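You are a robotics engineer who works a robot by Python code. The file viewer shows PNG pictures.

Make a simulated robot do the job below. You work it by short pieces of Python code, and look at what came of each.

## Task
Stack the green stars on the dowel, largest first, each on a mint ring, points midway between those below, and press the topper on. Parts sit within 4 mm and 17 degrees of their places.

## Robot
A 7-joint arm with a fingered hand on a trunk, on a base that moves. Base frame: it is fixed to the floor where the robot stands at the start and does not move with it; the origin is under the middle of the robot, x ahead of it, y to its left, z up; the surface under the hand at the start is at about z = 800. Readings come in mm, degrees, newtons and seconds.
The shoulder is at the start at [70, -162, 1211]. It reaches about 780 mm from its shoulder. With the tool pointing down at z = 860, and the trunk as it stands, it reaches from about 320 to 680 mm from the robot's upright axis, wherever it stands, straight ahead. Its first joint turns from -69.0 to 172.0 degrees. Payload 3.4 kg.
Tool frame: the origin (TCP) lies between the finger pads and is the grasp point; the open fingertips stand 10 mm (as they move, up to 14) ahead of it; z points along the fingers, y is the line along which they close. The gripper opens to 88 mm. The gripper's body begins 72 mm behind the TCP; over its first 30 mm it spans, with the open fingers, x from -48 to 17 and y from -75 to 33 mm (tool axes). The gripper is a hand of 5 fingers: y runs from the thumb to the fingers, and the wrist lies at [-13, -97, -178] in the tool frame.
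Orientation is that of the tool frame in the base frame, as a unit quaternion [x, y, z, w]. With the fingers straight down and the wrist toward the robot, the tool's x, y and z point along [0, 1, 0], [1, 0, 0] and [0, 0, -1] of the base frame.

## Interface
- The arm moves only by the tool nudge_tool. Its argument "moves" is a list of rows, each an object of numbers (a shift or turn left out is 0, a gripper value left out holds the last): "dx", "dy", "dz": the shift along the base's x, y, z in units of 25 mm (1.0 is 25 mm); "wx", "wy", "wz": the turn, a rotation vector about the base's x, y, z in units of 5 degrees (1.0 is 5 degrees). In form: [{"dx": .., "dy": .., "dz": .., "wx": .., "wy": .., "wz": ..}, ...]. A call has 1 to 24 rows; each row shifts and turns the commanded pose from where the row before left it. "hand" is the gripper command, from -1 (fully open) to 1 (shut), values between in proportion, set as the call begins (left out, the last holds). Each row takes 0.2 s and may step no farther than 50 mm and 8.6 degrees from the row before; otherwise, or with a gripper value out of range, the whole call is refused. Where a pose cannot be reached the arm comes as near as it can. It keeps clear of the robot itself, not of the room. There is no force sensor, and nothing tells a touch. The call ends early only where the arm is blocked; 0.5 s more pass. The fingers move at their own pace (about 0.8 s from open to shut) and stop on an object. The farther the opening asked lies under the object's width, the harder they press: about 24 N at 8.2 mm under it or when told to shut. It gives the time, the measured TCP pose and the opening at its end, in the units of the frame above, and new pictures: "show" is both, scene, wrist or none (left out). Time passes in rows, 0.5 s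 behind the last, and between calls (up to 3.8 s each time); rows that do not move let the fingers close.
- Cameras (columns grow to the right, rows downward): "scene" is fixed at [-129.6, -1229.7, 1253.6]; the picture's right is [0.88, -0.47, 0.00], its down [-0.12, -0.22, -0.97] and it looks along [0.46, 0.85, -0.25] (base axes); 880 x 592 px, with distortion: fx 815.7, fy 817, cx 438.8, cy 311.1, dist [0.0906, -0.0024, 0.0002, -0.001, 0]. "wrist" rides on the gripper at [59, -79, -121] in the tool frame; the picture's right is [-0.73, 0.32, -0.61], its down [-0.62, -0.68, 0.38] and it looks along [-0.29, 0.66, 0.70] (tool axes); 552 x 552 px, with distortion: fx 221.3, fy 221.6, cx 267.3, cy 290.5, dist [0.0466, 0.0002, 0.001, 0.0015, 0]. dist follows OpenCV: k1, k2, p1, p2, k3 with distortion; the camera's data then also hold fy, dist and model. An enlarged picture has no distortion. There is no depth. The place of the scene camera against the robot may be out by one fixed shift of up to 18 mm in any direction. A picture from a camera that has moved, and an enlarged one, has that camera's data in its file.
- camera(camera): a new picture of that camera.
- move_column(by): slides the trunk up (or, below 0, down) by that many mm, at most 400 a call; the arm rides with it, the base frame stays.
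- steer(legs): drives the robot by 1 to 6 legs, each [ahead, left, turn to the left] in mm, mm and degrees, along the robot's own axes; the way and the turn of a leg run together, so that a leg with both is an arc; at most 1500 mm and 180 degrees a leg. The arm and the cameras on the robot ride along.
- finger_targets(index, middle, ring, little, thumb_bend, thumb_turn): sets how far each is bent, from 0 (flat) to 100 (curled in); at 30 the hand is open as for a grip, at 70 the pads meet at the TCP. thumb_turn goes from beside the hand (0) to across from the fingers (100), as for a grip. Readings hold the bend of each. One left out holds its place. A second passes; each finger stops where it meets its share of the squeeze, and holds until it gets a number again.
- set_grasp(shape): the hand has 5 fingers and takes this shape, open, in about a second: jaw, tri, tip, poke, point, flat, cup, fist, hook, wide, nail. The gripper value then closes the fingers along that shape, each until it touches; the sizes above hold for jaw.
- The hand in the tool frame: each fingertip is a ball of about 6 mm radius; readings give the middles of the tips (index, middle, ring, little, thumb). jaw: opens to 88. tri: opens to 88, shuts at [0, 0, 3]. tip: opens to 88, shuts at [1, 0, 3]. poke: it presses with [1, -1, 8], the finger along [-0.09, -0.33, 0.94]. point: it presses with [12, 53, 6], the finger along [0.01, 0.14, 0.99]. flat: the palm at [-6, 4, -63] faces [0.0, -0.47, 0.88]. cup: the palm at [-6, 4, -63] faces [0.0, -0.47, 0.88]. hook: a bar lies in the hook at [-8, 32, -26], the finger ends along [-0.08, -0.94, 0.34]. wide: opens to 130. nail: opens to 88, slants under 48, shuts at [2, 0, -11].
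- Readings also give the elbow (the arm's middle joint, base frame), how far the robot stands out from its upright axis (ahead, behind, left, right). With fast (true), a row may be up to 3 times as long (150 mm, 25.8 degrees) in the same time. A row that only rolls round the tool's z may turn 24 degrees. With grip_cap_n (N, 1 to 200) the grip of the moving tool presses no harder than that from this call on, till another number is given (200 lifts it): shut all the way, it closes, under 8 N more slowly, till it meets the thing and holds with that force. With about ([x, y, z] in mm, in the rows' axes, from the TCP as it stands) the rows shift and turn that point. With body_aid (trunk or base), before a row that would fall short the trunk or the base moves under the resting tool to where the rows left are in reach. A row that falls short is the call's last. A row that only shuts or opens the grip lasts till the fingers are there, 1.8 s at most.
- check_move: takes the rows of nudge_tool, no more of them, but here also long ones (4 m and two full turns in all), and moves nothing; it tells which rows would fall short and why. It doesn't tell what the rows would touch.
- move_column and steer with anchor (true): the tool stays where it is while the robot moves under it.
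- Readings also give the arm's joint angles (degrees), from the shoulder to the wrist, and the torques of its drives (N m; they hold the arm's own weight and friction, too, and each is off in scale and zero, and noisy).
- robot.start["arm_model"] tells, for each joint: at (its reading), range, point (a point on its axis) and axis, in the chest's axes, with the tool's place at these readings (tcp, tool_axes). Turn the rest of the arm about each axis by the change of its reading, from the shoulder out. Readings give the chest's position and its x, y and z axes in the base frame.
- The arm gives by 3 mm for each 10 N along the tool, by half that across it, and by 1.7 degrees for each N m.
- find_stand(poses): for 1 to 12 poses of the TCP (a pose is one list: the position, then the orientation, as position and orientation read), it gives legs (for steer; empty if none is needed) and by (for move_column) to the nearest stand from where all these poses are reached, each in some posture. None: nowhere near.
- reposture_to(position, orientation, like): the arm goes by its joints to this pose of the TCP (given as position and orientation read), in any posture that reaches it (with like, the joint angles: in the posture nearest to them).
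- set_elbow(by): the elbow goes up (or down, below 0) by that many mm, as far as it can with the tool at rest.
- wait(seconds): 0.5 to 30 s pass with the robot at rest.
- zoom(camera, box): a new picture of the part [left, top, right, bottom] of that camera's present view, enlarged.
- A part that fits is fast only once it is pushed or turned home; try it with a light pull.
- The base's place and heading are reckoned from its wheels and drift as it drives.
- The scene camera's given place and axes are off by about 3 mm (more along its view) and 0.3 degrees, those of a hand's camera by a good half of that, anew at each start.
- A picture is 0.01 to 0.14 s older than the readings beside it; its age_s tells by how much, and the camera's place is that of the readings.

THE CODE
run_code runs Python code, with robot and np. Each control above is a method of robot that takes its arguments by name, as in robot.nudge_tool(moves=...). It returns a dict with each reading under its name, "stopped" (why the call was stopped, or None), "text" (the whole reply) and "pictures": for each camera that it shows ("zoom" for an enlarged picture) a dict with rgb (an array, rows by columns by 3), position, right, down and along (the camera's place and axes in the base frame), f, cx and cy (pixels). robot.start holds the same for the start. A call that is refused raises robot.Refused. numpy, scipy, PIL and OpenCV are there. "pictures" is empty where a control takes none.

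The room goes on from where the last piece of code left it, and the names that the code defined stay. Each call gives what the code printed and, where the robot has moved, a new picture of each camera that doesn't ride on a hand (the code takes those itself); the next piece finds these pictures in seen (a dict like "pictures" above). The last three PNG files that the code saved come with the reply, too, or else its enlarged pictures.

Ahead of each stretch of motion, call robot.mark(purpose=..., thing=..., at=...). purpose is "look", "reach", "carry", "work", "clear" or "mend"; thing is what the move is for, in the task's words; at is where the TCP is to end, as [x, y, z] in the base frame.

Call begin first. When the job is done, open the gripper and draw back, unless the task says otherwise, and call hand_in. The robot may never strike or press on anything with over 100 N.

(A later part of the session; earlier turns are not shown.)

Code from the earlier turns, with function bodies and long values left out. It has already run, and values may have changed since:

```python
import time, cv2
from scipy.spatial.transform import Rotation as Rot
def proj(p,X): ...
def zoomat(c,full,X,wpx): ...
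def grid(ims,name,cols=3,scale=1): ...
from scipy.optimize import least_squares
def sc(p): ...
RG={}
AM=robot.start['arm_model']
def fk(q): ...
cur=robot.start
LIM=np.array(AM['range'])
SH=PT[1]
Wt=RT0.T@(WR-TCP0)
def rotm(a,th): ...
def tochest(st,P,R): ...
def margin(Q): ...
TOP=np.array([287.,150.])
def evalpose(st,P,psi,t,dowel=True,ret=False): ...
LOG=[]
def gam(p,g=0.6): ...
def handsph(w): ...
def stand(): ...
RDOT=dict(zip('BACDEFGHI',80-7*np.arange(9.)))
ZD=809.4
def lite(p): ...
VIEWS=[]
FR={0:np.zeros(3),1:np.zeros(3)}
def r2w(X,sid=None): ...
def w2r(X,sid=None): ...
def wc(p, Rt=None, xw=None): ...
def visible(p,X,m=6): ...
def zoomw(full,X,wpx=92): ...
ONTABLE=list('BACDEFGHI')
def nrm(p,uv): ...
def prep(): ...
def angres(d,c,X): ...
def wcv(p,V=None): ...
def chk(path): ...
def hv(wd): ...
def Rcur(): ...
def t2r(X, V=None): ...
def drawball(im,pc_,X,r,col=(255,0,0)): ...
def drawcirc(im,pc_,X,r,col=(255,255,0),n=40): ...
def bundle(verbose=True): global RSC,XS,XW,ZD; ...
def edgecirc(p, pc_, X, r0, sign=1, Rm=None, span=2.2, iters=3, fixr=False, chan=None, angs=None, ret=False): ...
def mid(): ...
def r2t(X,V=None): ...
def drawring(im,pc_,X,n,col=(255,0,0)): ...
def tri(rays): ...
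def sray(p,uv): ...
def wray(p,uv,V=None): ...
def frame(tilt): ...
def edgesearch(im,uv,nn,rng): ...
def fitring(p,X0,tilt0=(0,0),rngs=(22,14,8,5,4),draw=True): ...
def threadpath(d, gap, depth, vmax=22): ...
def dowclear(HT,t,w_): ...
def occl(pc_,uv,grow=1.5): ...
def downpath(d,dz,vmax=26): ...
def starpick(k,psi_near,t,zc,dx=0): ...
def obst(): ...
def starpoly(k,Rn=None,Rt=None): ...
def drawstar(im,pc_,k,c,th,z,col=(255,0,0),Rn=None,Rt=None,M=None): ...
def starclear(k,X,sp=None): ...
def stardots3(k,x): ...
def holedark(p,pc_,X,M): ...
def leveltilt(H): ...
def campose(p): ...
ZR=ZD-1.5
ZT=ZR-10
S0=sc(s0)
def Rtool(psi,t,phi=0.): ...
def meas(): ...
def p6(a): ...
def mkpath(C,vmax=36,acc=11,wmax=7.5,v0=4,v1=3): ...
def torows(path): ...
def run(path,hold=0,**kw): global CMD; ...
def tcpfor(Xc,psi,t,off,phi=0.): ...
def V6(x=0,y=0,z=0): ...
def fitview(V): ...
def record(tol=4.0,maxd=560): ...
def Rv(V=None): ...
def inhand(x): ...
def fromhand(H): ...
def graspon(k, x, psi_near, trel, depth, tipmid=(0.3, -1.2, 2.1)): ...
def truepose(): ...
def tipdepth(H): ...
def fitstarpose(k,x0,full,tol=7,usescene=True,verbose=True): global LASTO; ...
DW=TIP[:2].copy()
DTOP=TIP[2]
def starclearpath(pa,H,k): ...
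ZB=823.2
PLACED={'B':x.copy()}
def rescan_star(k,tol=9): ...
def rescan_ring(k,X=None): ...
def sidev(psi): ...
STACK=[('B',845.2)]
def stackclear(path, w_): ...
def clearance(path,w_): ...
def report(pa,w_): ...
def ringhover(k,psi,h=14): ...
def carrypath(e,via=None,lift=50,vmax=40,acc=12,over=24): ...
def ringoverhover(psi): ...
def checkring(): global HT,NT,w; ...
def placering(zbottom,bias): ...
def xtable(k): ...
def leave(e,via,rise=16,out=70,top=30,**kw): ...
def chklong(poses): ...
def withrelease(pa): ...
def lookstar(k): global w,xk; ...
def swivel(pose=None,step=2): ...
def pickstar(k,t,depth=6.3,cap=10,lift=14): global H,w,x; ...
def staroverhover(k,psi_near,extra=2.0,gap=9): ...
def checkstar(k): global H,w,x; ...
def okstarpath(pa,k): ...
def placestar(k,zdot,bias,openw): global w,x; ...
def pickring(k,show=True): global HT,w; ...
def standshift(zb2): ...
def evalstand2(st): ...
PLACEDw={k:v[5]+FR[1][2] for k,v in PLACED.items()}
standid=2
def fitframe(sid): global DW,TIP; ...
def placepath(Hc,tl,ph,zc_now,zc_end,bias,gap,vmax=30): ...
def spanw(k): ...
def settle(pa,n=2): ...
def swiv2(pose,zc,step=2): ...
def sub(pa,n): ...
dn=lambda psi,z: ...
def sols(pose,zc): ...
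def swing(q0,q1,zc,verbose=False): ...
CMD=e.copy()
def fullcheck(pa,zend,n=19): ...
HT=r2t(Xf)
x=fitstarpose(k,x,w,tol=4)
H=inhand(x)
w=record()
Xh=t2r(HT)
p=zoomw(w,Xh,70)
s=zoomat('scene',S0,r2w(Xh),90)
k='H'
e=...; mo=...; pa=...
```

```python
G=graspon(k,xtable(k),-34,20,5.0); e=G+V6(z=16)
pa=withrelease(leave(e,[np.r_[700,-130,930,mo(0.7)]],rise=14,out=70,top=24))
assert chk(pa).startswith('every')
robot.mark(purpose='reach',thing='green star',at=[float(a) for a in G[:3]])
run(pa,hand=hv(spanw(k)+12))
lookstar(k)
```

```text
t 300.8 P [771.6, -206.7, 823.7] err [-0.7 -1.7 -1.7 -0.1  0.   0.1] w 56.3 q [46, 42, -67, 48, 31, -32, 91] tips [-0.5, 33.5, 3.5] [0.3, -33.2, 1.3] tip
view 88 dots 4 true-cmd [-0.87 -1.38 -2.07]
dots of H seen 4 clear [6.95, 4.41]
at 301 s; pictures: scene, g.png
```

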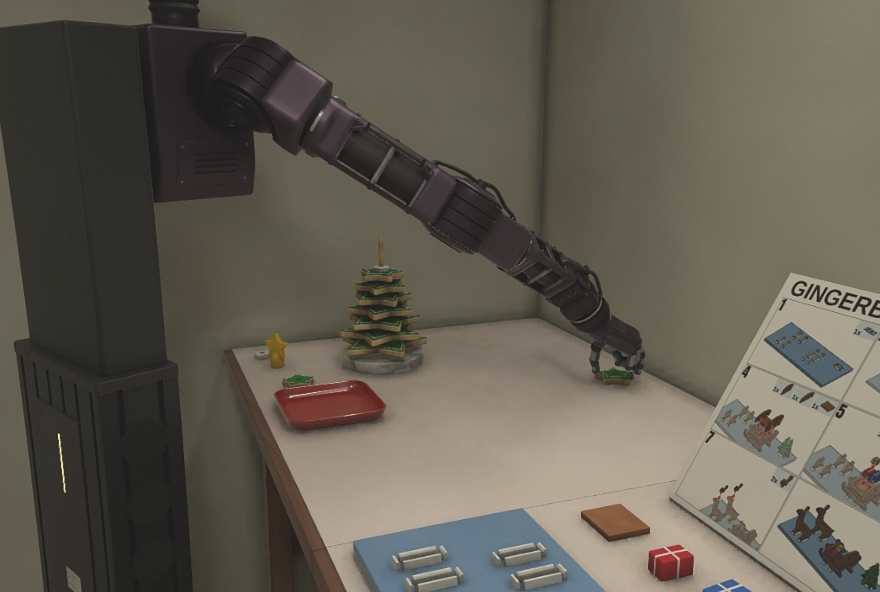

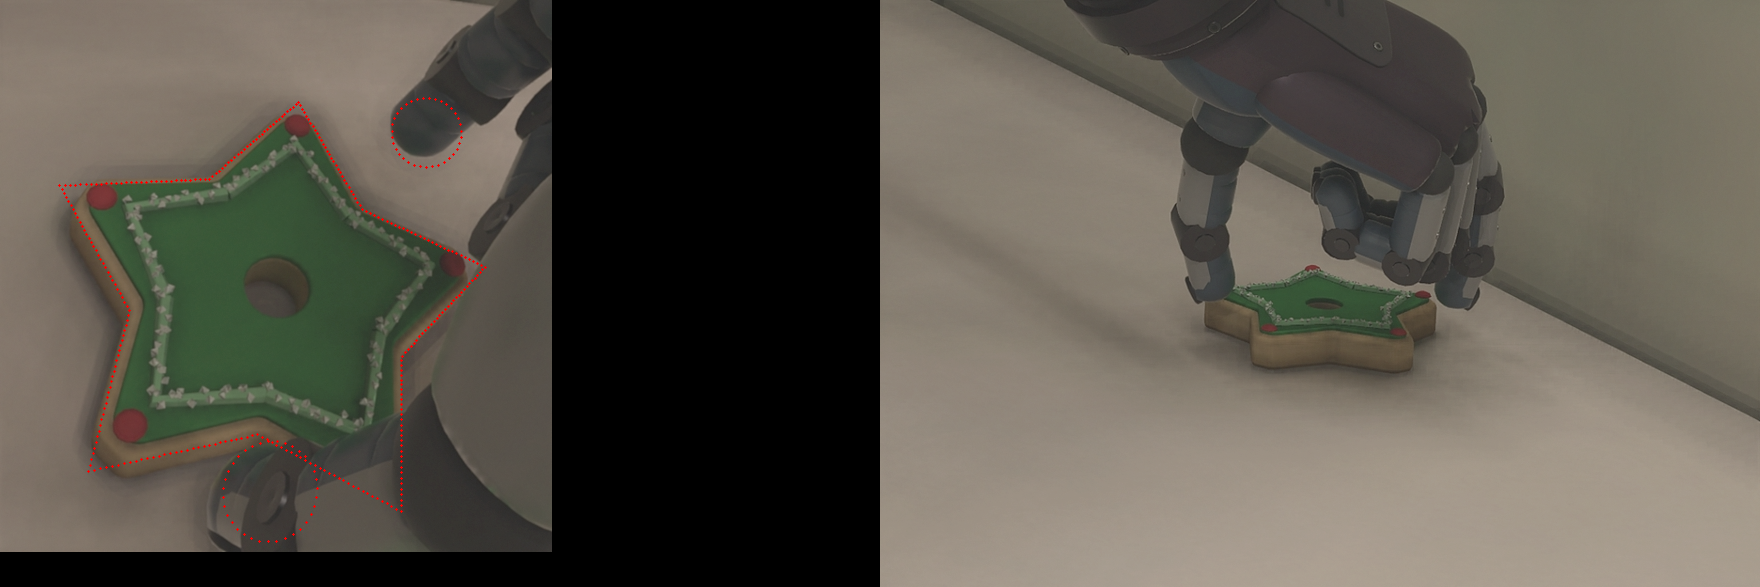

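```python
def pickstar2(k,t,depth=5.4,want=4.8,cap=10):
    global w,H,x
    xk=xtable(k); G=graspon(k,xk,CMD[3],t,depth,tipmid=[0.3,mid()[1],2.0]); d=G-truepose(); print('shift',d.round(2)); d[3:]=0
    D=d*[1,1,0,0,0,0]; dz=V6(z=d[2])
    pa=np.array([CMD,CMD+D*0.8+dz*0.15,CMD+D+dz*0.42,CMD+D+dz*0.7,CMD+D+dz*0.9,CMD+D+dz])
    assert chk(pa).startswith('every')
    run(pa,grip_cap_n=cap)
    w=record(); dep=ZD-t2r([0.3,0,2.4])[2]; up=VIEWS[-1]['P'][2]+VIEWS[-1]['n'][2]-CMD[2]; c=float(np.clip(dep-want,-1.5,1.5)); print('depth',round(dep,2),'trim',round(c,2))
    if abs(c)<0.4: run([CMD],hold=1,hand=1)
    else: run([CMD,CMD+V6(z=c)],hold=3,hand=1)
    ONTABLE.remove(k)
    w=record(); x=fitstarpose(k,xk,w,tol=4); H=inhand(x); print(H[0].round(2),np.round(leveltilt(H),2),'depth',tipdepth(H))
    p=zoomw(w,x[:3],int(np.clip(RDOT[k]*3.4,120,260))); s=zoomat('scene',S0,r2w(x[:3]),110)
    grid([gam(p,0.8),gam(s,0.8)],'g.png',2)
pickstar2(k,20)
e=staroverhover(k,72,extra=3); print(e.round(1))
mo=lambda a:CMD[3:]+(e[3:]-CMD[3:])*a
pa=settle(carrypath(e,via=[np.r_[690,-110,950,mo(0.45)],np.r_[585,-10,1080,mo(0.8)]],over=22),1)
report(pa,42); print(okstarpath(pa,k),fullcheck(pa,900,20))
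```

```text
shift [ -0.24   2.16 -14.42   0.06  -0.31  -0.08]
t 302.0 P [772.1, -203.3, 809.8] err [ 0.  -0.4 -1.2 -0.2  0.2  0.1] w 56.3 q [46, 39, -67, 43, 31, -30, 90] tips [-0.5, 33.5, 3.5] [0.3, -33.2, 1.3] tip
view 89 dots 3 true-cmd [-0.17  0.25 -0.44]
depth 4.13 trim -0.67
t 303.5 P [772.1, -203.6, 809.9] err [ 0.  -0.7 -0.4 -0.1 -0.   0. ] w 38.3 q [46, 38, -67, 42, 31, -30, 90] tips [-0.5, 25.3, 3.2] [0.4, -25.6, 1.6] tip
view 90 dots 0 true-cmd [ 0.48 -0.15 -0.17]
star H [ 778.45 -194.47  812.21   -0.59    0.22   55.91] [('w0', 0.06), ('w1', 0.01), ('s2', 0.41), ('w4', 0.04), ('h5', 0.13)]
[10.47  0.1   1.64] [20.81 -0.17] depth [5.43, 3.46]
[ 475.9   78.5 1050.2   71.8   23.8    0.2]
rows 21 margin 21 every row is in reach
 dowel [295, 295, 295, 293, 284, 268, 253, 241, 230, 222, 216, 213, 201, 178, 154, 129, 99, 65, 42, 31, 24, 20]
 stack [242, 242, 245, 250, 244, 235, 227, 220, 215, 209, 196, 182, 168, 153, 140, 127, 112, 97, 91, 87, 76, 69]
 z [810, 810, 820, 840, 865, 886, 905, 922, 938, 956, 975, 995, 1016, 1037, 1056, 1070, 1077, 1075, 1072, 1068, 1057, 1050]
 least height over tip 26.4
True every row is in reach
at 304 s; pictures: scene, g.png
```

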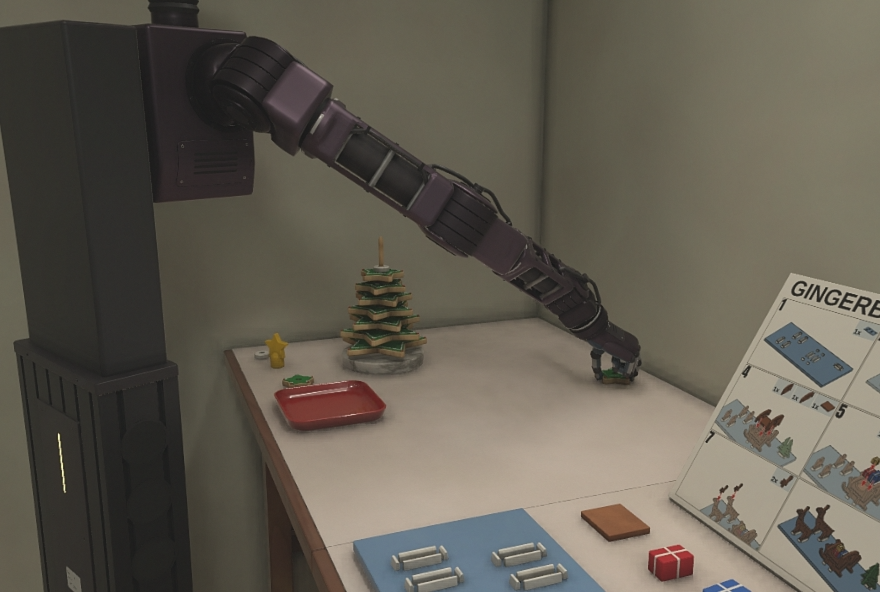

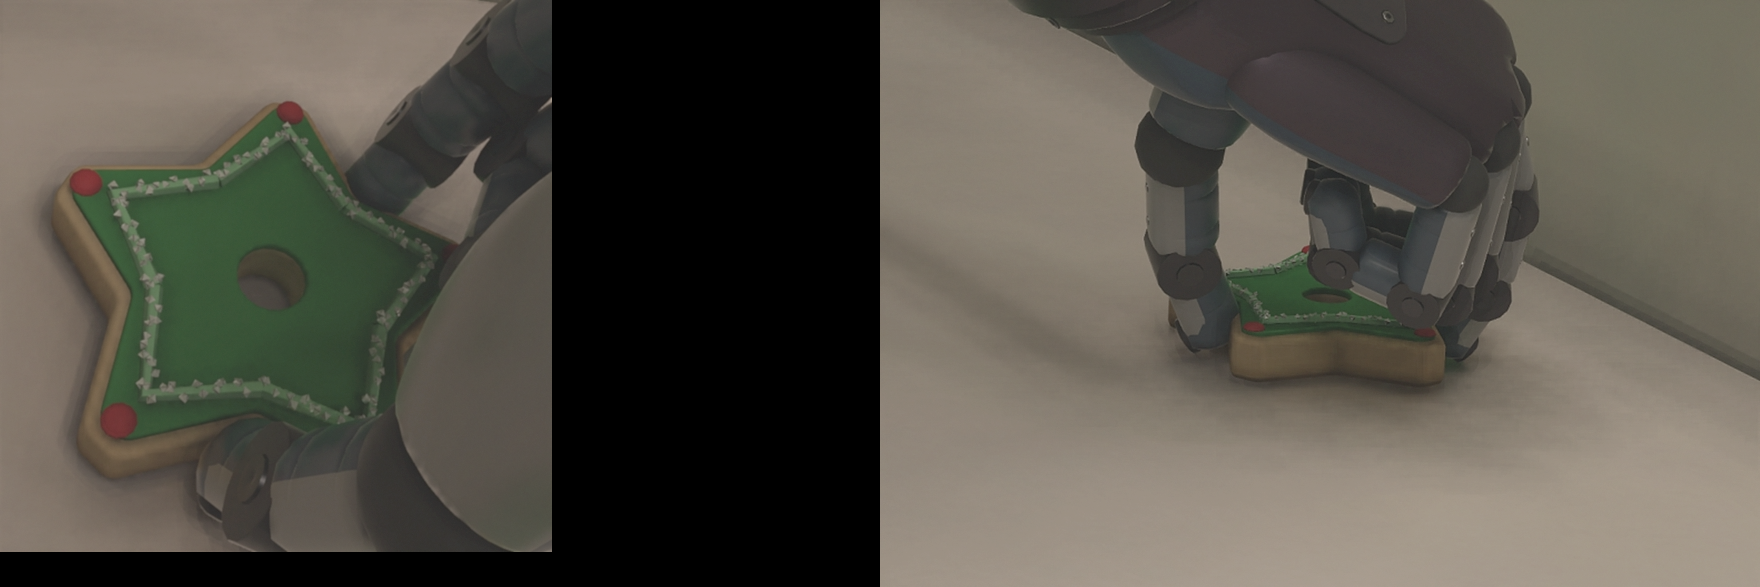

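```python
robot.mark(purpose='carry',thing='green star',at=[float(e[0]),float(e[1]),990.])
run(pa); checkstar(k)
```

```text
t 308.3 P [476.0, 79.1, 1050.9] err [ 0.1  0.6  0.7 -0.1  0.   0. ] w 39.2 q [70, 49, -80, 116, 92, -50, 14] tips [-0.5, 25.3, 3.2] [0.4, -25.6, 1.6] tip
view 91 dots 5 true-cmd [ 1.13  1.43 -0.41]
star H [ 466.93   82.83 1052.46    0.1     0.59  162.1 ] [('w0', 0.09), ('s0', 0.51), ('w1', 0.03), ('s1', 0.22), ('w4', 0.05), ('h5', 0.06)]
[10.73 -0.42  1.76] level at [23.08 -0.15] depth [5.79, 3.84] off tip [ 0.04  0.78 13.26]
at 308 s; pictures: scene, g.png
```

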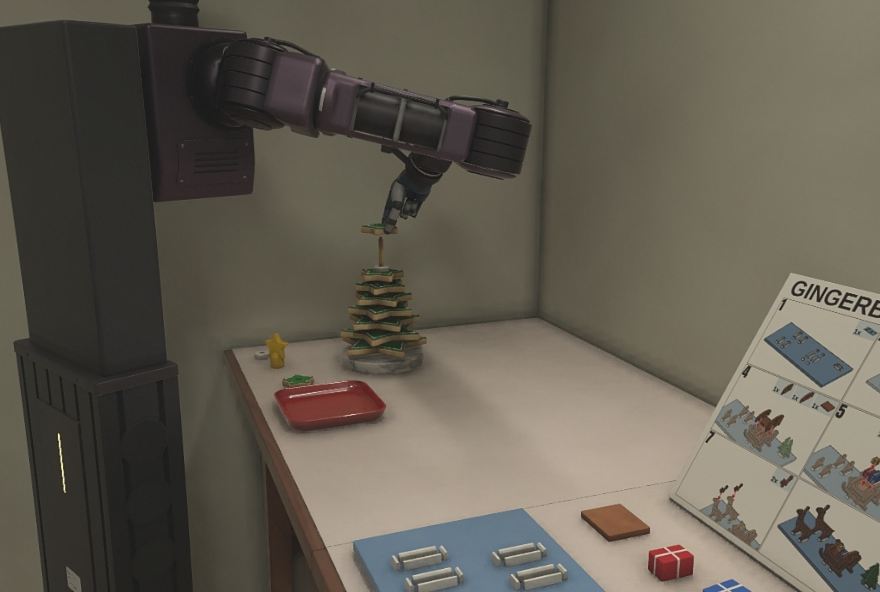

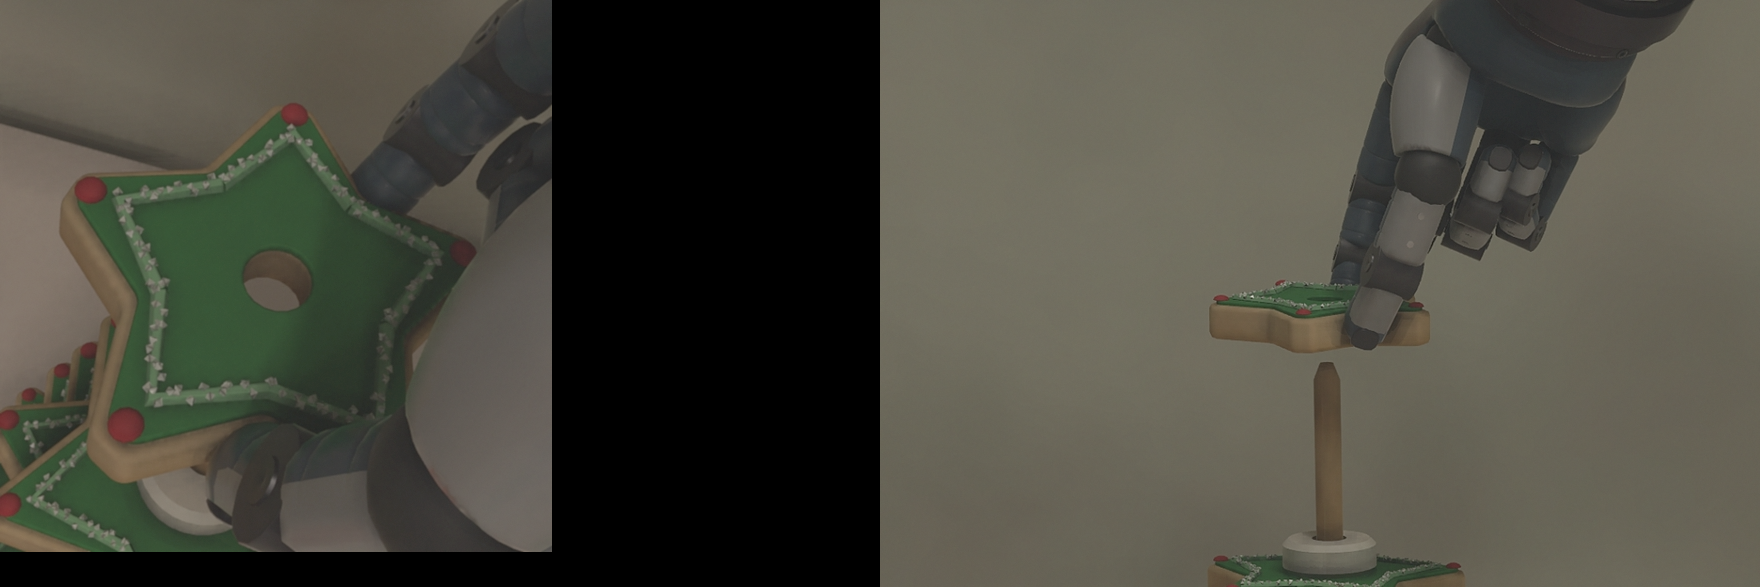

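```python
c=chk([CMD,CMD-V6(z=30),CMD-V6(z=62)]); print(c); assert c.startswith('every')
placestar('H',992.2,[0.8,1.0,0.0],spanw('H')+18)
PLACEDw['H']=PLACED['H'][5]+FR[2][2]; print(STACK,{k:round(v[5]%72,1) for k,v in PLACED.items()})
```

```text
every row is in reach
10 [ 0.3 -0.3 -2.8  0.  -0.7 -0. ] every row is in reach
t 310.4 P [476.5, 78.4, 989.1] err [ 0.3  0.2 -0.5 -0.3  0.3  0.2] w 38.4 q [63, 48, -82, 112, 86, -45, 9] tips [-0.5, 25.3, 3.2] [-0.3, -26.7, 3.4] tip
view 92 dots 3 true-cmd [ 0.09  0.03 -0.27]
star H [466.28  81.55 992.1    0.22  -0.17 160.82] [('w0', 0.11), ('s0', 0.53), ('w1', 0.04), ('s1', 0.24), ('w4', 0.06), ('h5', 0.04)]
t 311.8 P [476.5, 78.1, 989.0] err [ 0.3 -0.1 -0.6 -0.3  0.3  0.2] w 59.9 q [63, 48, -82, 112, 86, -45, 9] tips [0.3, 35.0, 2.6] [0.2, -36.6, 1.6] tip
view 93 dots 3 true-cmd [ 0.12 -0.26 -0.3 ]
star H [466.31  81.87 991.89  -0.32  -0.13 160.36] [('w0', 0.16), ('s0', 0.6), ('w1', 0.06), ('s1', 0.34), ('w4', 0.09), ('h5', 0.04)]
turn from the one below 34.7 pitch 20.92
[('B', 845.2), ('A', 866.2014743074709), ('C', 887.4950385464415), ('D', 908.6194835577269), ('E', 929.4877908926438), ('F', 950.421008493196), ('G', 970.9691692361365), ('H', 991.8861964484413)] {'B': np.float64(55.0), 'A': np.float64(18.0), 'C': np.float64(54.0), 'D': np.float64(17.6), 'E': np.float64(53.6), 'F': np.float64(17.6), 'G': np.float64(53.7), 'H': np.float64(16.4)}
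at 312 s; pictures: scene, g.png
```

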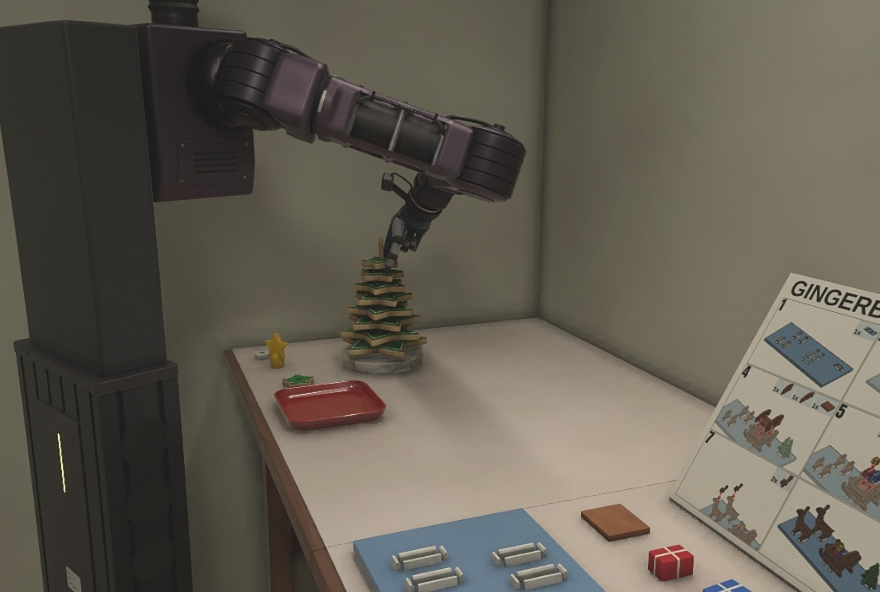

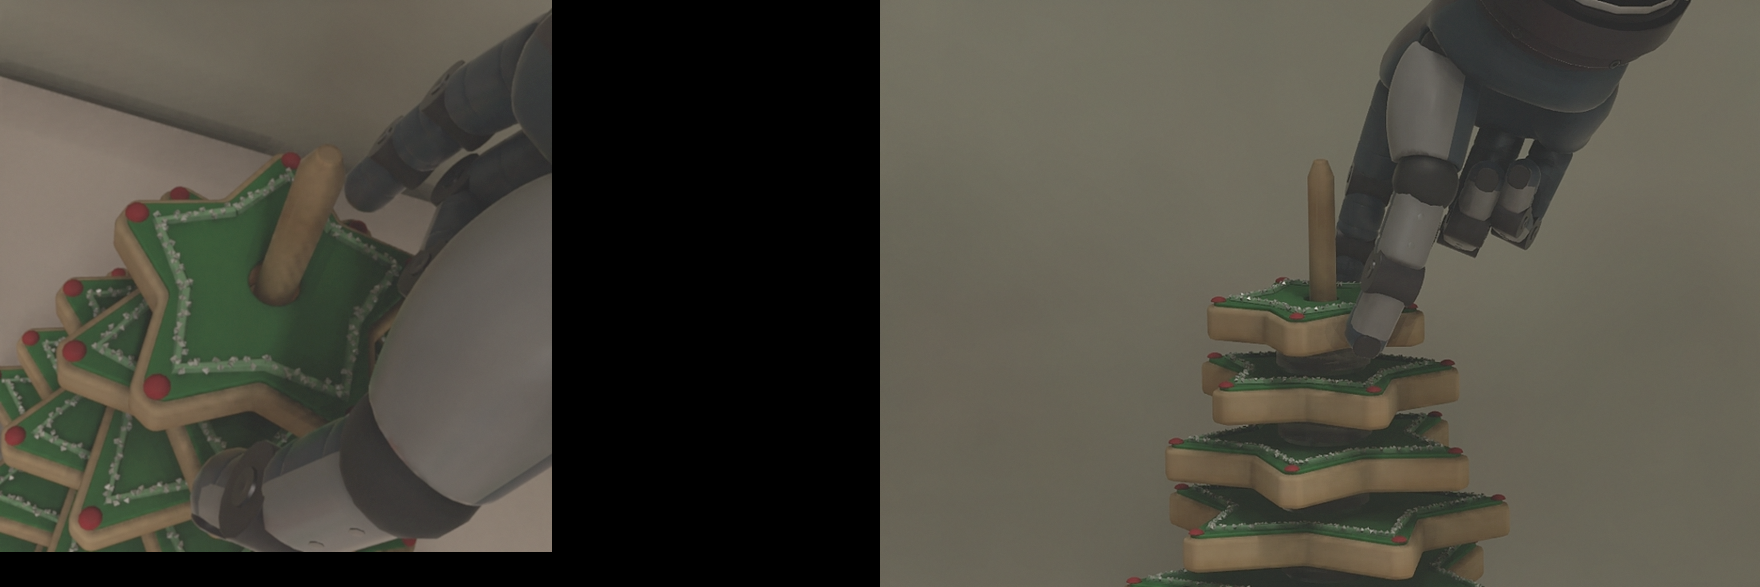

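```python
print(TOP,RG['r1'])
w=robot.camera(camera='wrist')['pictures']['wrist']
Xt=np.array([*TOP[:2],830.])
print(proj(wc(w),Xt),proj(wc(w),w2r([*RG['r1'],ZR])))
zt=zoomat('scene',S0,Xt+[-5,10,0],74)
ims=[gam(zt,0.7),gam(w,0.7)]
grid(ims,'g.png',2)
if visible(wc(w),Xt[None],5)[0]:
    zw=zoomw(w,Xt,92); grid([gam(zw,0.7)],'h.png',1,scale=1.5)
```

```text
[287. 150.] [281.0951079  214.77135351]
[ 81.3408391 316.9191754] [105.51184754 285.00137944]
at 312 s; pictures: g.png, h.png
```

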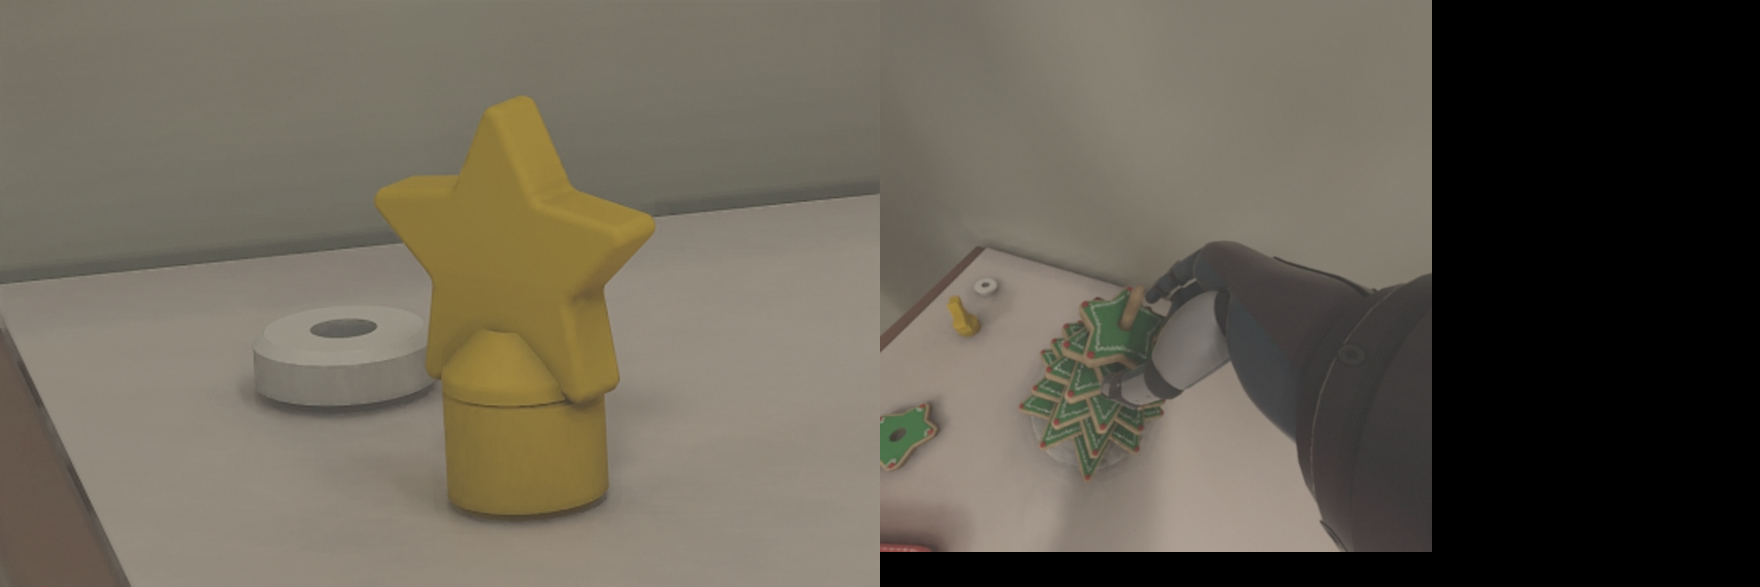

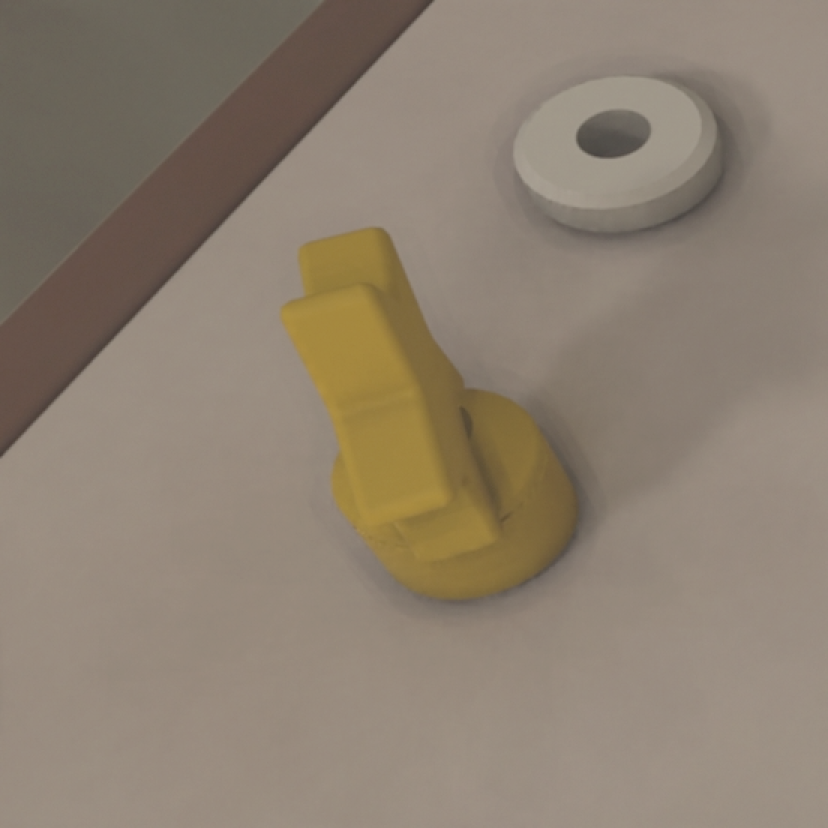

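```python
from scipy.spatial import ConvexHull
def ymask(p):
    a=p['rgb'].astype(float); s=(a[...,1]-a[...,2])/(a[...,1]+1); s=cv2.GaussianBlur(s,(0,0),1.2)
    m=(s>0.42).astype(np.uint8); n,lab,stt,_=cv2.connectedComponentsWithStats(m); return (lab==1+np.argmax(stt[1:,4])).astype(np.uint8)
def contour(m,step=4):
    c=max(cv2.findContours(m,cv2.RETR_EXTERNAL,cv2.CHAIN_APPROX_NONE)[0],key=len)[:,0].astype(float); return c[::step]
def topparts(g):
    r,h1,r2,h2,zc,Ro,Ri,T,bl=g; a=np.linspace(0,2*np.pi,40,endpoint=False); cir=lambda r,z:np.c_[r*np.cos(a),r*np.sin(a),np.full(len(a),z)]
    P=[np.vstack([cir(r,0),cir(r,h1)]),np.vstack([cir(r,h1),cir(r2,h2)])]
    for j in range(5):
        t=np.radians(90+72*j); u=np.array([np.cos(t),np.sin(t)]); v=np.array([-u[1],u[0]]); pol=lambda R,t:R*np.array([np.cos(t),np.sin(t)])
        K=np.array([[0,0],pol(Ri,t-np.radians(36)),Ro*u-bl*v,Ro*u+bl*v,pol(Ri,t+np.radians(36)),-u*3])
        P.append(np.vstack([np.c_[np.full(len(K),s*T/2),K[:,0],K[:,1]+zc] for s in (-1,1)]))
    return P   # own frame: x = plate normal, z up, origin at the socket's mouth
def topR(x): return Rot.from_euler('xy',x[3:5],degrees=True).as_matrix()@Rot.from_euler('z',x[5],degrees=True).as_matrix()
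def topsd(pc_,pts,x,g):
    out=[]
    for Pp in topparts(g):
        uv=proj(pc_,Pp@topR(x).T+x[:3]); eq=ConvexHull(uv).equations; out.append((pts@eq[:,:2].T+eq[:,2]).max(1))
    return np.min(out,0)
def drawtop(im,pc_,x,g,col=(255,0,0)):
    for Pp in topparts(g):
        uv=proj(pc_,Pp@topR(x).T+x[:3]); cv2.polylines(im,[uv[ConvexHull(uv).vertices].round().astype(np.int32)],True,col,1)
w=record(); zw=zoomw(w,Xt,92)
cs,cw=contour(ymask(zt)),contour(ymask(zw),3); pcw=wcv(zw); pcs=sc(zt)
def tow_(x): y=x.copy(); y[:3]=r2w(x[:3]); y[5]+=FR[standid][2]; return y
def f(v):
    x=np.r_[v[0],v[1],ZT,0,0,v[2]]; g=v[3:]
    return np.r_[topsd(pcs,cs,tow_(x),g)/6.6,topsd(pcw,cw,x,g)/4.]
o=least_squares(f,[287,150,15,12,17,5,26,38,24,12,10,1.5],loss='soft_l1',f_scale=0.3); print(o.x.round(2),np.abs(o.fun).mean())
XT=np.r_[o.x[0],o.x[1],ZT,0,0,o.x[2]]; GT=o.x[3:].copy()
a=gam(zt,0.7).copy(); drawtop(a,pcs,tow_(XT),GT); b=gam(zw,0.7).copy(); drawtop(b,pcw,XT,GT); grid([a,b],'g.png',2)
X=w2r([*RG['r1'],ZR]); p=zoomw(w,X,46); print(edgecirc(p,wcv(p),X,5.15,span=3),X)
```

```text
view 94 dots 3 true-cmd [ 0.12 -0.26 -0.3 ]
[288.97 148.73  34.17  11.5   20.8    5.46  28.94  37.87  23.73  12.87   8.98   1.01] 0.24629019120517578
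(array([280.95062335, 215.1966729 , 811.02522324]), np.float64(5.149159170963345), 1.0) [280.62355165 214.79407507 811.02522324]
at 312 s; pictures: g.png
```

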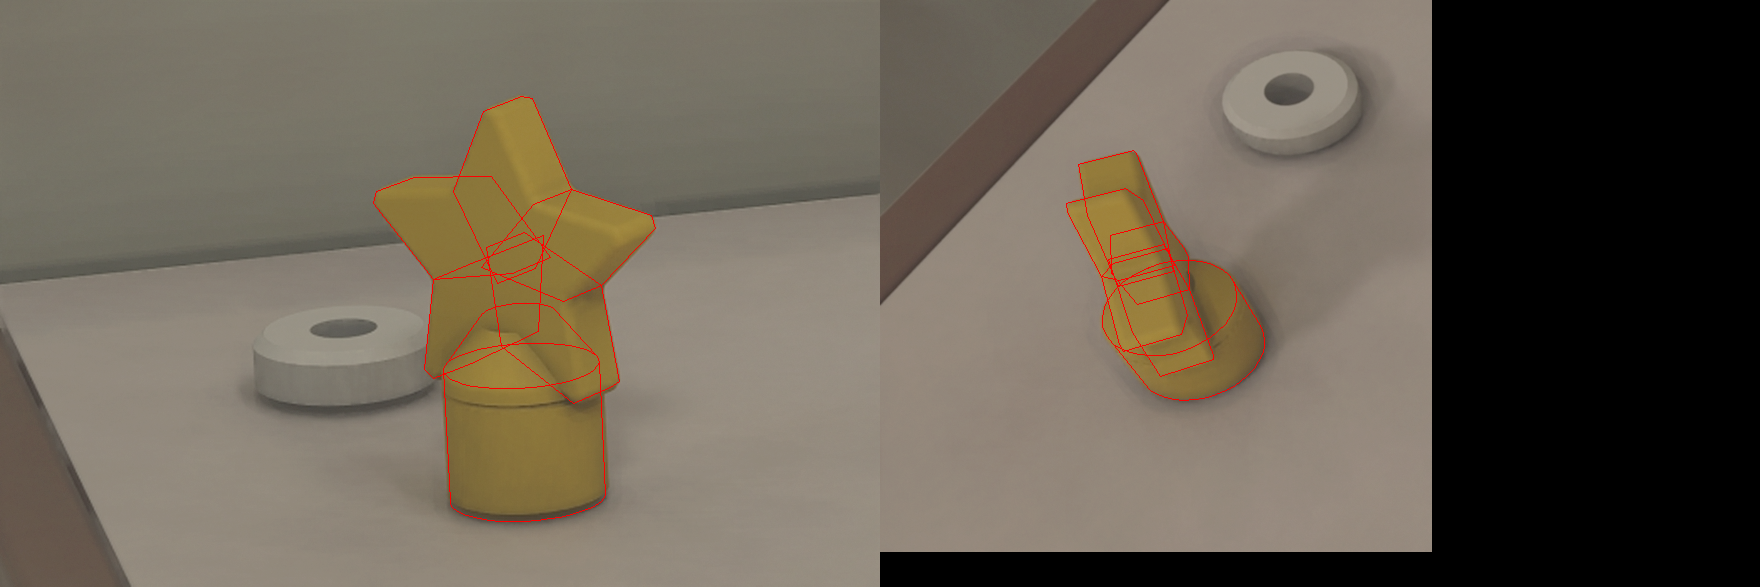

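```python
AXn=[np.array(a)/np.linalg.norm(a) for a in AM['axis']]; PTn=[np.array(p,float) for p in AM['point']]
def fkj(q):
    R=np.eye(3); T=np.zeros(3); pts=[]; axs=[]
    for i in range(7):
        pts.append(R@PTn[i]+T); axs.append(R@AXn[i]); M=rotm(AXn[i],np.radians(q[i]-AM['at'][i])); T=T+R@(PTn[i]-M@PTn[i]); R=R@M
    p=R@np.array(AM['tcp'])+T; J=np.array([np.r_[np.cross(a,p-o)/1000,a] for a,o in zip(axs,pts)]).T
    return p,R@np.array(AM['tool_axes']).T,pts,J
def emu(q0,path,zc=None,k0=0.0,n=3,pw=3):
    st=stand(); st=(st[0],st[1],st[2],st[3] if zc is None else zc); q=np.array(q0,float); out=[]; path=np.array(path)
    midq=LIM.mean(1); half=(LIM[:,1]-LIM[:,0])/2
    for a,b in zip(np.vstack([path[:1],path[:-1]]),path):
        for s in np.arange(1,n+1)/n:
            P=a+(b-a)*s; pt,Rt,_,_=tochest(st,P[:3],Rtool(*P[3:]))
            for it in range(3):
                p,R,pts,J=fkj(q); er=np.r_[(pt-p)/1000,Rot.from_matrix(Rt@R.T).as_rotvec()]; Jp=J.T@np.linalg.inv(J@J.T+1e-6*np.eye(6)); dq=np.degrees(Jp@er)
                if it==0: u=(q-midq)/half; dq+=(np.eye(7)-Jp@J)@(-k0*np.sign(u)*np.abs(u)**pw)
                q=q+dq
        out.append(q.copy())
    return np.array(out)
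# test on the moves just made (paths rebuilt roughly)
def Lp(l):
    e=Rot.from_matrix(Rot.from_quat(l['orientation']).as_matrix()@Rtool(0,0).T).as_euler('ZYX',degrees=True); return np.r_[l['position'],e[0],e[2],e[1]]
for i in range(97,len(LOG)):
    a,b=Lp(LOG[i-1]),Lp(LOG[i])
    if np.linalg.norm(a[:3]-b[:3])>60:
        n=max(4,int((LOG[i]['time']-LOG[i-1]['time'])/0.2)-5); P=np.linspace(a,b,n); P[:,2]+=np.sin(np.linspace(0,np.pi,n))*min(60,np.linalg.norm(a[:2]-b[:2])*0.3)
        print(i,np.round(LOG[i]['joint angles']).astype(int).tolist(),[emu(LOG[i-1]['joint angles'],P,k0=k0)[-1].round().astype(int).tolist() for k0 in (0,3)])
```

```text
99 [61, 50, -71, 127, 66, -57, 45] [[58, 50, -67, 127, 65, -58, 43], [55, 49, -64, 127, 65, -60, 42]]
100 [50, 48, -75, 120, 55, -47, 40] [[50, 48, -76, 120, 55, -46, 41], [51, 48, -76, 120, 55, -46, 41]]
101 [31, 69, -82, 103, 94, -13, -18] [[35, 69, -88, 102, 99, -10, -23], [30, 69, -81, 102, 96, -13, -21]]
105 [58, 51, -69, 134, 48, -63, 70] [[52, 50, -63, 134, 48, -65, 67], [50, 50, -61, 134, 48, -66, 66]]
106 [48, 50, -75, 126, 36, -54, 69] [[47, 50, -74, 126, 36, -53, 69], [47, 50, -74, 126, 36, -53, 69]]
108 [49, 32, -74, 55, 90, -26, -1] [[50, 32, -77, 54, 94, -24, -3], [48, 32, -73, 54, 91, -26, -3]]
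111 [68, 51, -80, 130, 60, -54, 56] [[64, 51, -76, 129, 60, -55, 54], [60, 51, -72, 129, 60, -57, 53]]
112 [58, 50, -82, 124, 51, -47, 54] [[59, 50, -83, 124, 50, -46, 54], [57, 50, -82, 124, 51, -46, 53]]
113 [46, 42, -67, 48, 31, -32, 91] [[46, 41, -69, 47, 32, -31, 92], [42, 40, -58, 47, 29, -33, 85]]
116 [70, 49, -80, 116, 92, -50, 14] [[68, 49, -77, 116, 91, -52, 13], [63, 48, -71, 116, 89, -56, 13]]
117 [63, 48, -82, 112, 86, -45, 9] [[63, 48, -83, 111, 87, -45, 9], [62, 48, -81, 111, 86, -46, 9]]
at 312 s; pictures: none, as the robot has not moved
```

```python
def topsph(x):
    S=[[0,0,9,13],[0,0,24,9],[0,0,38,11]]+[[0,r*np.cos(t),38+r*np.sin(t),rr] for t in np.radians(90+72*np.arange(5)) for r,rr in((13,7.5),(20.5,5.5))]
    S=np.array(S,float); S[:,:3]=S[:,:3]@topR(x).T+x[:3]; return S
TRAY=np.array([(223,-35),(369,-44),(350,-179),(206,-167)],float); TRAYeq=ConvexHull(TRAY).equations
def armsph(q,zc=None):
    st=stand(); M=Rot.from_euler('z',st[2],degrees=True).as_matrix(); o=np.array([st[0],st[1],st[3] if zc is None else zc]); p,R,pts,J=fkj(q)
    S_,E_,W_=M@SH+o,M@pts[3]+o,M@(p+R@Wt)+o
    return np.array([[*(S_+(E_-S_)*a),58] for a in np.linspace(0.3,1,6)]+[[*(E_+(W_-E_)*a),56-12*a] for a in np.linspace(0,1,10)])
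def d_stack(S):
    rad=np.linalg.norm(S[:,:2]-DW,axis=1)
    return min((np.hypot(np.maximum(0,rad-R_),np.maximum(0,S[:,2]-z))-S[:,3]).min() for R_,z in [(RDOT[k]+4,z) for k,z in STACK]+[(76,ZB),(4,DTOP)])
def d_top(S): T=topsph(XT); return (np.linalg.norm(S[:,None,:3]-T[None,:,:3],axis=2)-S[:,None,3]-T[None,:,3]).min()
def d_wall(S): return ((293-(S[:,0]-242)*0.1265-S[:,1])*0.992-S[:,3]).min()
def d_tray(S): d=(S[:,:2]@TRAYeq[:,:2].T+TRAYeq[:,2]).max(1); return (np.hypot(np.maximum(d,0),np.maximum(S[:,2]-821,0))-S[:,3]).min()
def d_chest(A,zc=None):
    st=stand(); M=Rot.from_euler('z',st[2],degrees=True).as_matrix(); X=(A[:,:3]-[st[0],st[1],st[3] if zc is None else zc])@M
    return (np.linalg.norm(np.maximum(np.abs(X-[33,0,-40])-[73,90,105],0),axis=-1)-A[:,3]).min()
def allclear(pa,w_,q0=None,zc=None,show=True):
    Q=emu(cur['joint angles'] if q0 is None else q0,pa,zc); S0_=handsph(w_); out=[]
    for p,q in zip(pa,Q):
        S=S0_.copy(); S[:,:3]=p[:3]+S[:,:3]@Rtool(*p[3:]).T; A=armsph(q,zc)
        out.append([d_stack(S),d_stack(A),d_top(S),min(d_wall(S),d_wall(A)),min(d_tray(S),d_tray(A)),d_chest(np.vstack([A[6:],S]),zc),margin(q).min()])
    out=np.array(out)
    if show:
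        for n,o_ in zip(['hand-stack','arm-stack','topper','wall','tray','chest','joint'],out.T): print(' %-10s'%n,np.minimum(o_,99).round().astype(int).tolist())
        print(' q',Q[-1].round())
    return out,Q
for TR in (22,14):
  for psi in (80,90,100,110):
    e=ringhover('r1',psi); mo=lambda a:CMD[3:]+(e[3:]-CMD[3:])*a
    pa=mkpath([CMD,CMD+V6(z=40),np.r_[462,84,1075,mo(0.1)],np.r_[350,140,1060,mo(0.6)],np.r_[285,205,930,mo(1)],e+V6(z=30),e])
    pa=np.vstack([pa,e-V6(z=14)]); o_,Q=allclear(pa,46,show=False); print(TR,psi,'end',o_[-1].round(),'min',o_[3:].min(0).round(),Q[-1].round())
TR=22
```

```text
22 80 end [ 34.  28.   7.  37. 141. 154.  37.] min [ 20.  28.   6.  37. 141. 102.  13.] [  42.   14. -100.   95.   38.  -34.   38.]
22 90 end [ 21.  11.  12.  33. 150. 161.  35.] min [ 20.  11.   9.  33. 150. 113.  16.] [  46.   12. -102.   90.   56.  -32.   18.]
22 100 end [ 13.  -2.  17.  24. 156. 162.  33.] min [ 13.  -2.  11.  24. 156. 125.  19.] [  47.   10. -101.   85.   73.  -35.   -5.]
22 110 end [ 13. -10.  20.  16. 162. 158.  30.] min [ 13. -10.  14.  16. 162. 137.  21.] [ 47.   7. -98.  80.  84. -42. -23.]
14 80 end [ 59.  46.   5.  37. 146. 147.  36.] min [ 20.  46.   5.  37. 146.  88.  11.] [  42.   13. -102.   98.   25.  -42.   45.]
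14 90 end [ 45.  31.   9.  34. 153. 154.  35.] min [ 20.  31.   8.  34. 153.  98.  14.] [  45.   12. -103.   95.   38.  -37.   29.]
14 100 end [ 34.  17.  13.  26. 161. 160.  33.] min [ 20.  17.  11.  26. 161. 109.  16.] [  48.   10. -104.   91.   54.  -35.   10.]
14 110 end [ 29.   5.  19.  20. 168. 162.  31.] min [ 20.   5.  14.  20. 168. 121.  19.] [  49.    8. -103.   87.   70.  -37.  -10.]
at 312 s; pictures: none, as the robot has not moved
```

```python
for TR in (12,8,4):
  print('t',TR,'dowel clearance at the end of placing',clearance(np.array([np.r_[tcpfor([*DW,z],72,TR,[0.5,-0.5,0.3]),72,TR,0] for z in (1020,1001.5)]),24).round(1))
  for psi in (88,94,100):
    e=ringhover('r1',psi); mo=lambda a:CMD[3:]+(e[3:]-CMD[3:])*a
    pa=mkpath([CMD,CMD+V6(z=40),np.r_[462,84,1075,mo(0.1)],np.r_[350,140,1060,mo(0.6)],np.r_[285,215,930,mo(1)],e+V6(z=30),e])
    pa=np.vstack([pa,e-V6(z=14)]); o_,Q=allclear(pa,44,show=False); print(TR,psi,'end',o_[-1].round(),'min',o_[3:].min(0).round(),Q[-1].round())
TR=22
```

```text
t 12 dowel clearance at the end of placing [4.7 3.3 3.1 3.1 3.1]
12 88 end [ 54.  39.   8.  36. 153. 151.  35.] min [ 19.  39.   8.  36. 153.  94.  13.] [  44.   12. -103.   97.   32.  -40.   35.]
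12 94 end [ 46.  30.  10.  31. 157. 155.  34.] min [ 19.  30.  10.  31. 157. 100.  14.] [  46.   11. -104.   95.   41.  -37.   24.]
12 100 end [ 39.  21.  13.  27. 162. 158.  33.] min [ 19.  21.  12.  27. 162. 107.  16.] [  48.   10. -104.   92.   50.  -36.   13.]
t 8 dowel clearance at the end of placing [4.  2.2 1.8 1.8 1.8]
8 88 end [ 66.  46.   7.  36. 154. 147.  34.] min [ 19.  46.   7.  36. 154.  87.  12.] [  44.   11. -104.   98.   26.  -43.   38.]
8 94 end [ 58.  38.   8.  32. 158. 151.  34.] min [ 19.  38.   8.  32. 158.  93.  13.] [  46.   11. -104.   97.   33.  -40.   29.]
8 100 end [ 51.  30.  11.  28. 162. 155.  33.] min [ 19.  30.  11.  28. 162.  99.  15.] [  47.   10. -105.   95.   41.  -38.   19.]
t 4 dowel clearance at the end of placing [3.3 1.1 0.4 0.4 0.4]
4 88 end [ 76.  54.   6.  37. 155. 143.  33.] min [ 19.  54.   6.  37. 155.  81.  11.] [  44.   10. -105.  100.   20.  -47.   42.]
4 94 end [ 70.  47.   7.  33. 158. 147.  33.] min [ 19.  47.   7.  33. 158.  87.  12.] [  46.   10. -105.   98.   26.  -43.   33.]
4 100 end [ 62.  39.   9.  30. 162. 151.  33.] min [ 19.  39.   9.  30. 162.  93.  13.] [  47.   10. -106.   97.   34.  -40.   23.]
at 312 s; pictures: none, as the robot has not moved
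```

```python
TR=14; RG['r1']=r2w([280.9,215.1,ZR])[:2]
e=ringhover('r1',95,h=16); mo=lambda a:CMD[3:]+(e[3:]-CMD[3:])*a
pa=mkpath([CMD,CMD+V6(z=40),np.r_[470,82,1072,mo(0.05)],np.r_[400,112,1075,mo(0.3)],np.r_[305,195,1000,mo(0.8)],np.r_[284,220,890,mo(1)],e+V6(0,2,24),e],v0=2)
o_,Q=allclear(np.vstack([pa,e-V6(z=16)]),54); print(len(pa)-1,chklong(list(pa)+[e-V6(z=18)])); print(clearance(pa,54).round().astype(int).tolist()); print(pa[:,:3].round().astype(int).tolist())
```

```text
hand-stack [-6, -5, 12, 23, 35, 51, 60, 77, 89, 95, 93, 89, 78, 67, 56, 50, 46, 44, 39]
 arm-stack  [99, 99, 99, 99, 99, 99, 99, 99, 99, 99, 95, 77, 61, 51, 39, 31, 27, 26, 23]
 topper     [99, 99, 99, 99, 99, 99, 99, 99, 99, 99, 99, 83, 55, 32, 14, 8, 8, 9, 10]
 wall       [99, 99, 99, 99, 99, 99, 99, 97, 82, 67, 54, 43, 34, 29, 28, 28, 29, 30, 30]
 tray       [99, 99, 99, 99, 99, 99, 99, 99, 99, 99, 99, 99, 99, 99, 99, 99, 99, 99, 99]
 chest      [99, 99, 99, 99, 99, 99, 99, 99, 99, 99, 99, 99, 99, 99, 99, 99, 99, 99, 99]
 joint      [32, 32, 30, 28, 24, 19, 17, 16, 16, 18, 22, 26, 31, 35, 35, 35, 35, 34, 34]
 q [  47.   11. -104.   93.   46.  -35.   21.]
17 every row is in reach
[15, 15, 15, 15, 15, 15, 15, 15, 15, 14, 15, 18, 22, 24, 26, 30, 34, 37, 41, 45, 49, 50, 52, 55, 58, 62, 66, 71, 76, 81, 83, 85, 88, 90, 91, 92, 94, 94, 93, 93, 92, 90, 89, 88, 88, 87, 86, 84, 83, 81, 79, 78, 78, 77, 77, 77, 78, 78, 78, 78, 79, 79, 79, 79, 79, 78, 78, 78, 78]
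[[476, 78, 990], [476, 78, 997], [476, 78, 1014], [472, 80, 1040], [454, 89, 1066], [424, 103, 1070], [396, 121, 1062], [371, 139, 1048], [349, 158, 1031], [329, 175, 1010], [312, 190, 985], [300, 203, 956], [291, 211, 924], [286, 216, 892], [283, 217, 865], [282, 217, 845], [282, 216, 832], [282, 215, 826]]
at 312 s; pictures: scene
```

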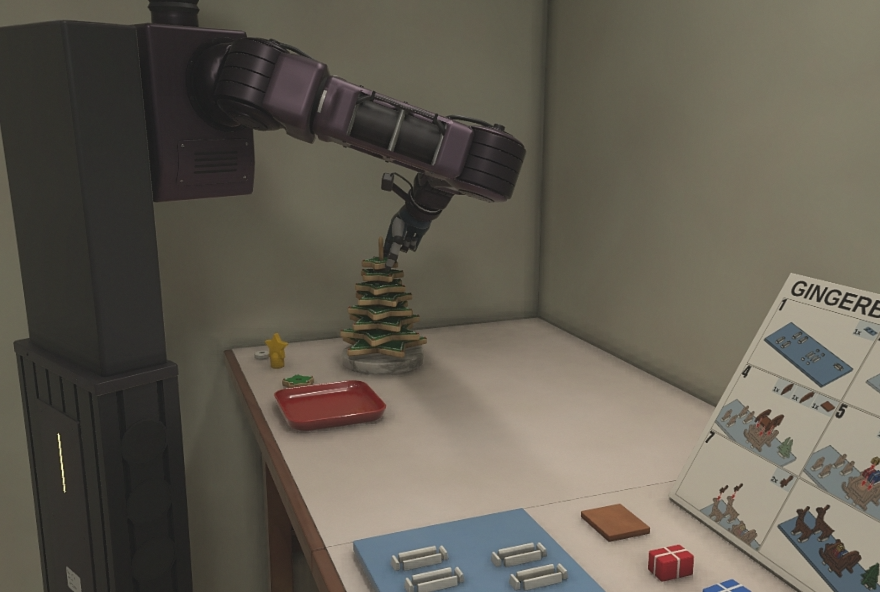

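```python
e=ringhover('r1',95,h=18)+V6(1.5,3,0)
pa=mkpath([CMD,CMD+V6(z=40),np.r_[470,82,1072,mo(0.05)],np.r_[400,114,1075,mo(0.3)],np.r_[308,202,1000,mo(0.8)],np.r_[288,226,890,mo(1)],e+V6(3,5,24),e],v0=2)
o_,Q=allclear(np.vstack([pa,ringhover('r1',95,h=0)]),50); c=chklong(list(pa)+[ringhover('r1',95,h=-2)]); print(c)
assert c.startswith('every') and o_[3:,:4].min()>9
robot.mark(purpose='reach',thing='mint ring',at=[float(a) for a in ringhover('r1',95,h=0)[:3]])
run(pa,hand=hv(50))
w=robot.camera(camera='wrist')['pictures']['wrist']
X=w2r([*RG['r1'],ZR]); grid([gam(w,0.8),gam(zoomat('scene',S0,[290,180,850],147),0.8)],'g.png',2)
```

```text
hand-stack [-6, -5, 12, 21, 34, 51, 60, 78, 90, 95, 93, 88, 78, 67, 55, 50, 46, 44, 39]
 arm-stack  [99, 99, 99, 99, 99, 99, 99, 99, 99, 99, 94, 75, 58, 47, 37, 29, 26, 25, 23]
 topper     [99, 99, 99, 99, 99, 99, 99, 99, 99, 99, 99, 87, 61, 40, 22, 16, 14, 13, 11]
 wall       [99, 99, 99, 99, 99, 99, 99, 96, 79, 64, 49, 37, 28, 23, 22, 23, 25, 27, 30]
 tray       [99, 99, 99, 99, 99, 99, 99, 99, 99, 99, 99, 99, 99, 99, 99, 99, 99, 99, 99]
 chest      [99, 99, 99, 99, 99, 99, 99, 99, 99, 99, 99, 99, 99, 99, 99, 99, 99, 99, 99]
 joint      [32, 32, 30, 28, 24, 19, 17, 16, 17, 20, 23, 27, 31, 35, 35, 34, 34, 34, 34]
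 q [  47.   11. -104.   93.   46.  -35.   21.]
every row is in reach
t 315.6 P [283.1, 217.6, 827.3] err [-0.4 -0.9 -0.3  0.2  0.   0.3] w 48.7 q [50, 11, -104, 96, 47, -38, 23] tips [0.0, 29.3, 2.2] [0.5, -30.8, 2.7] tip
at 316 s; pictures: scene, g.png
```

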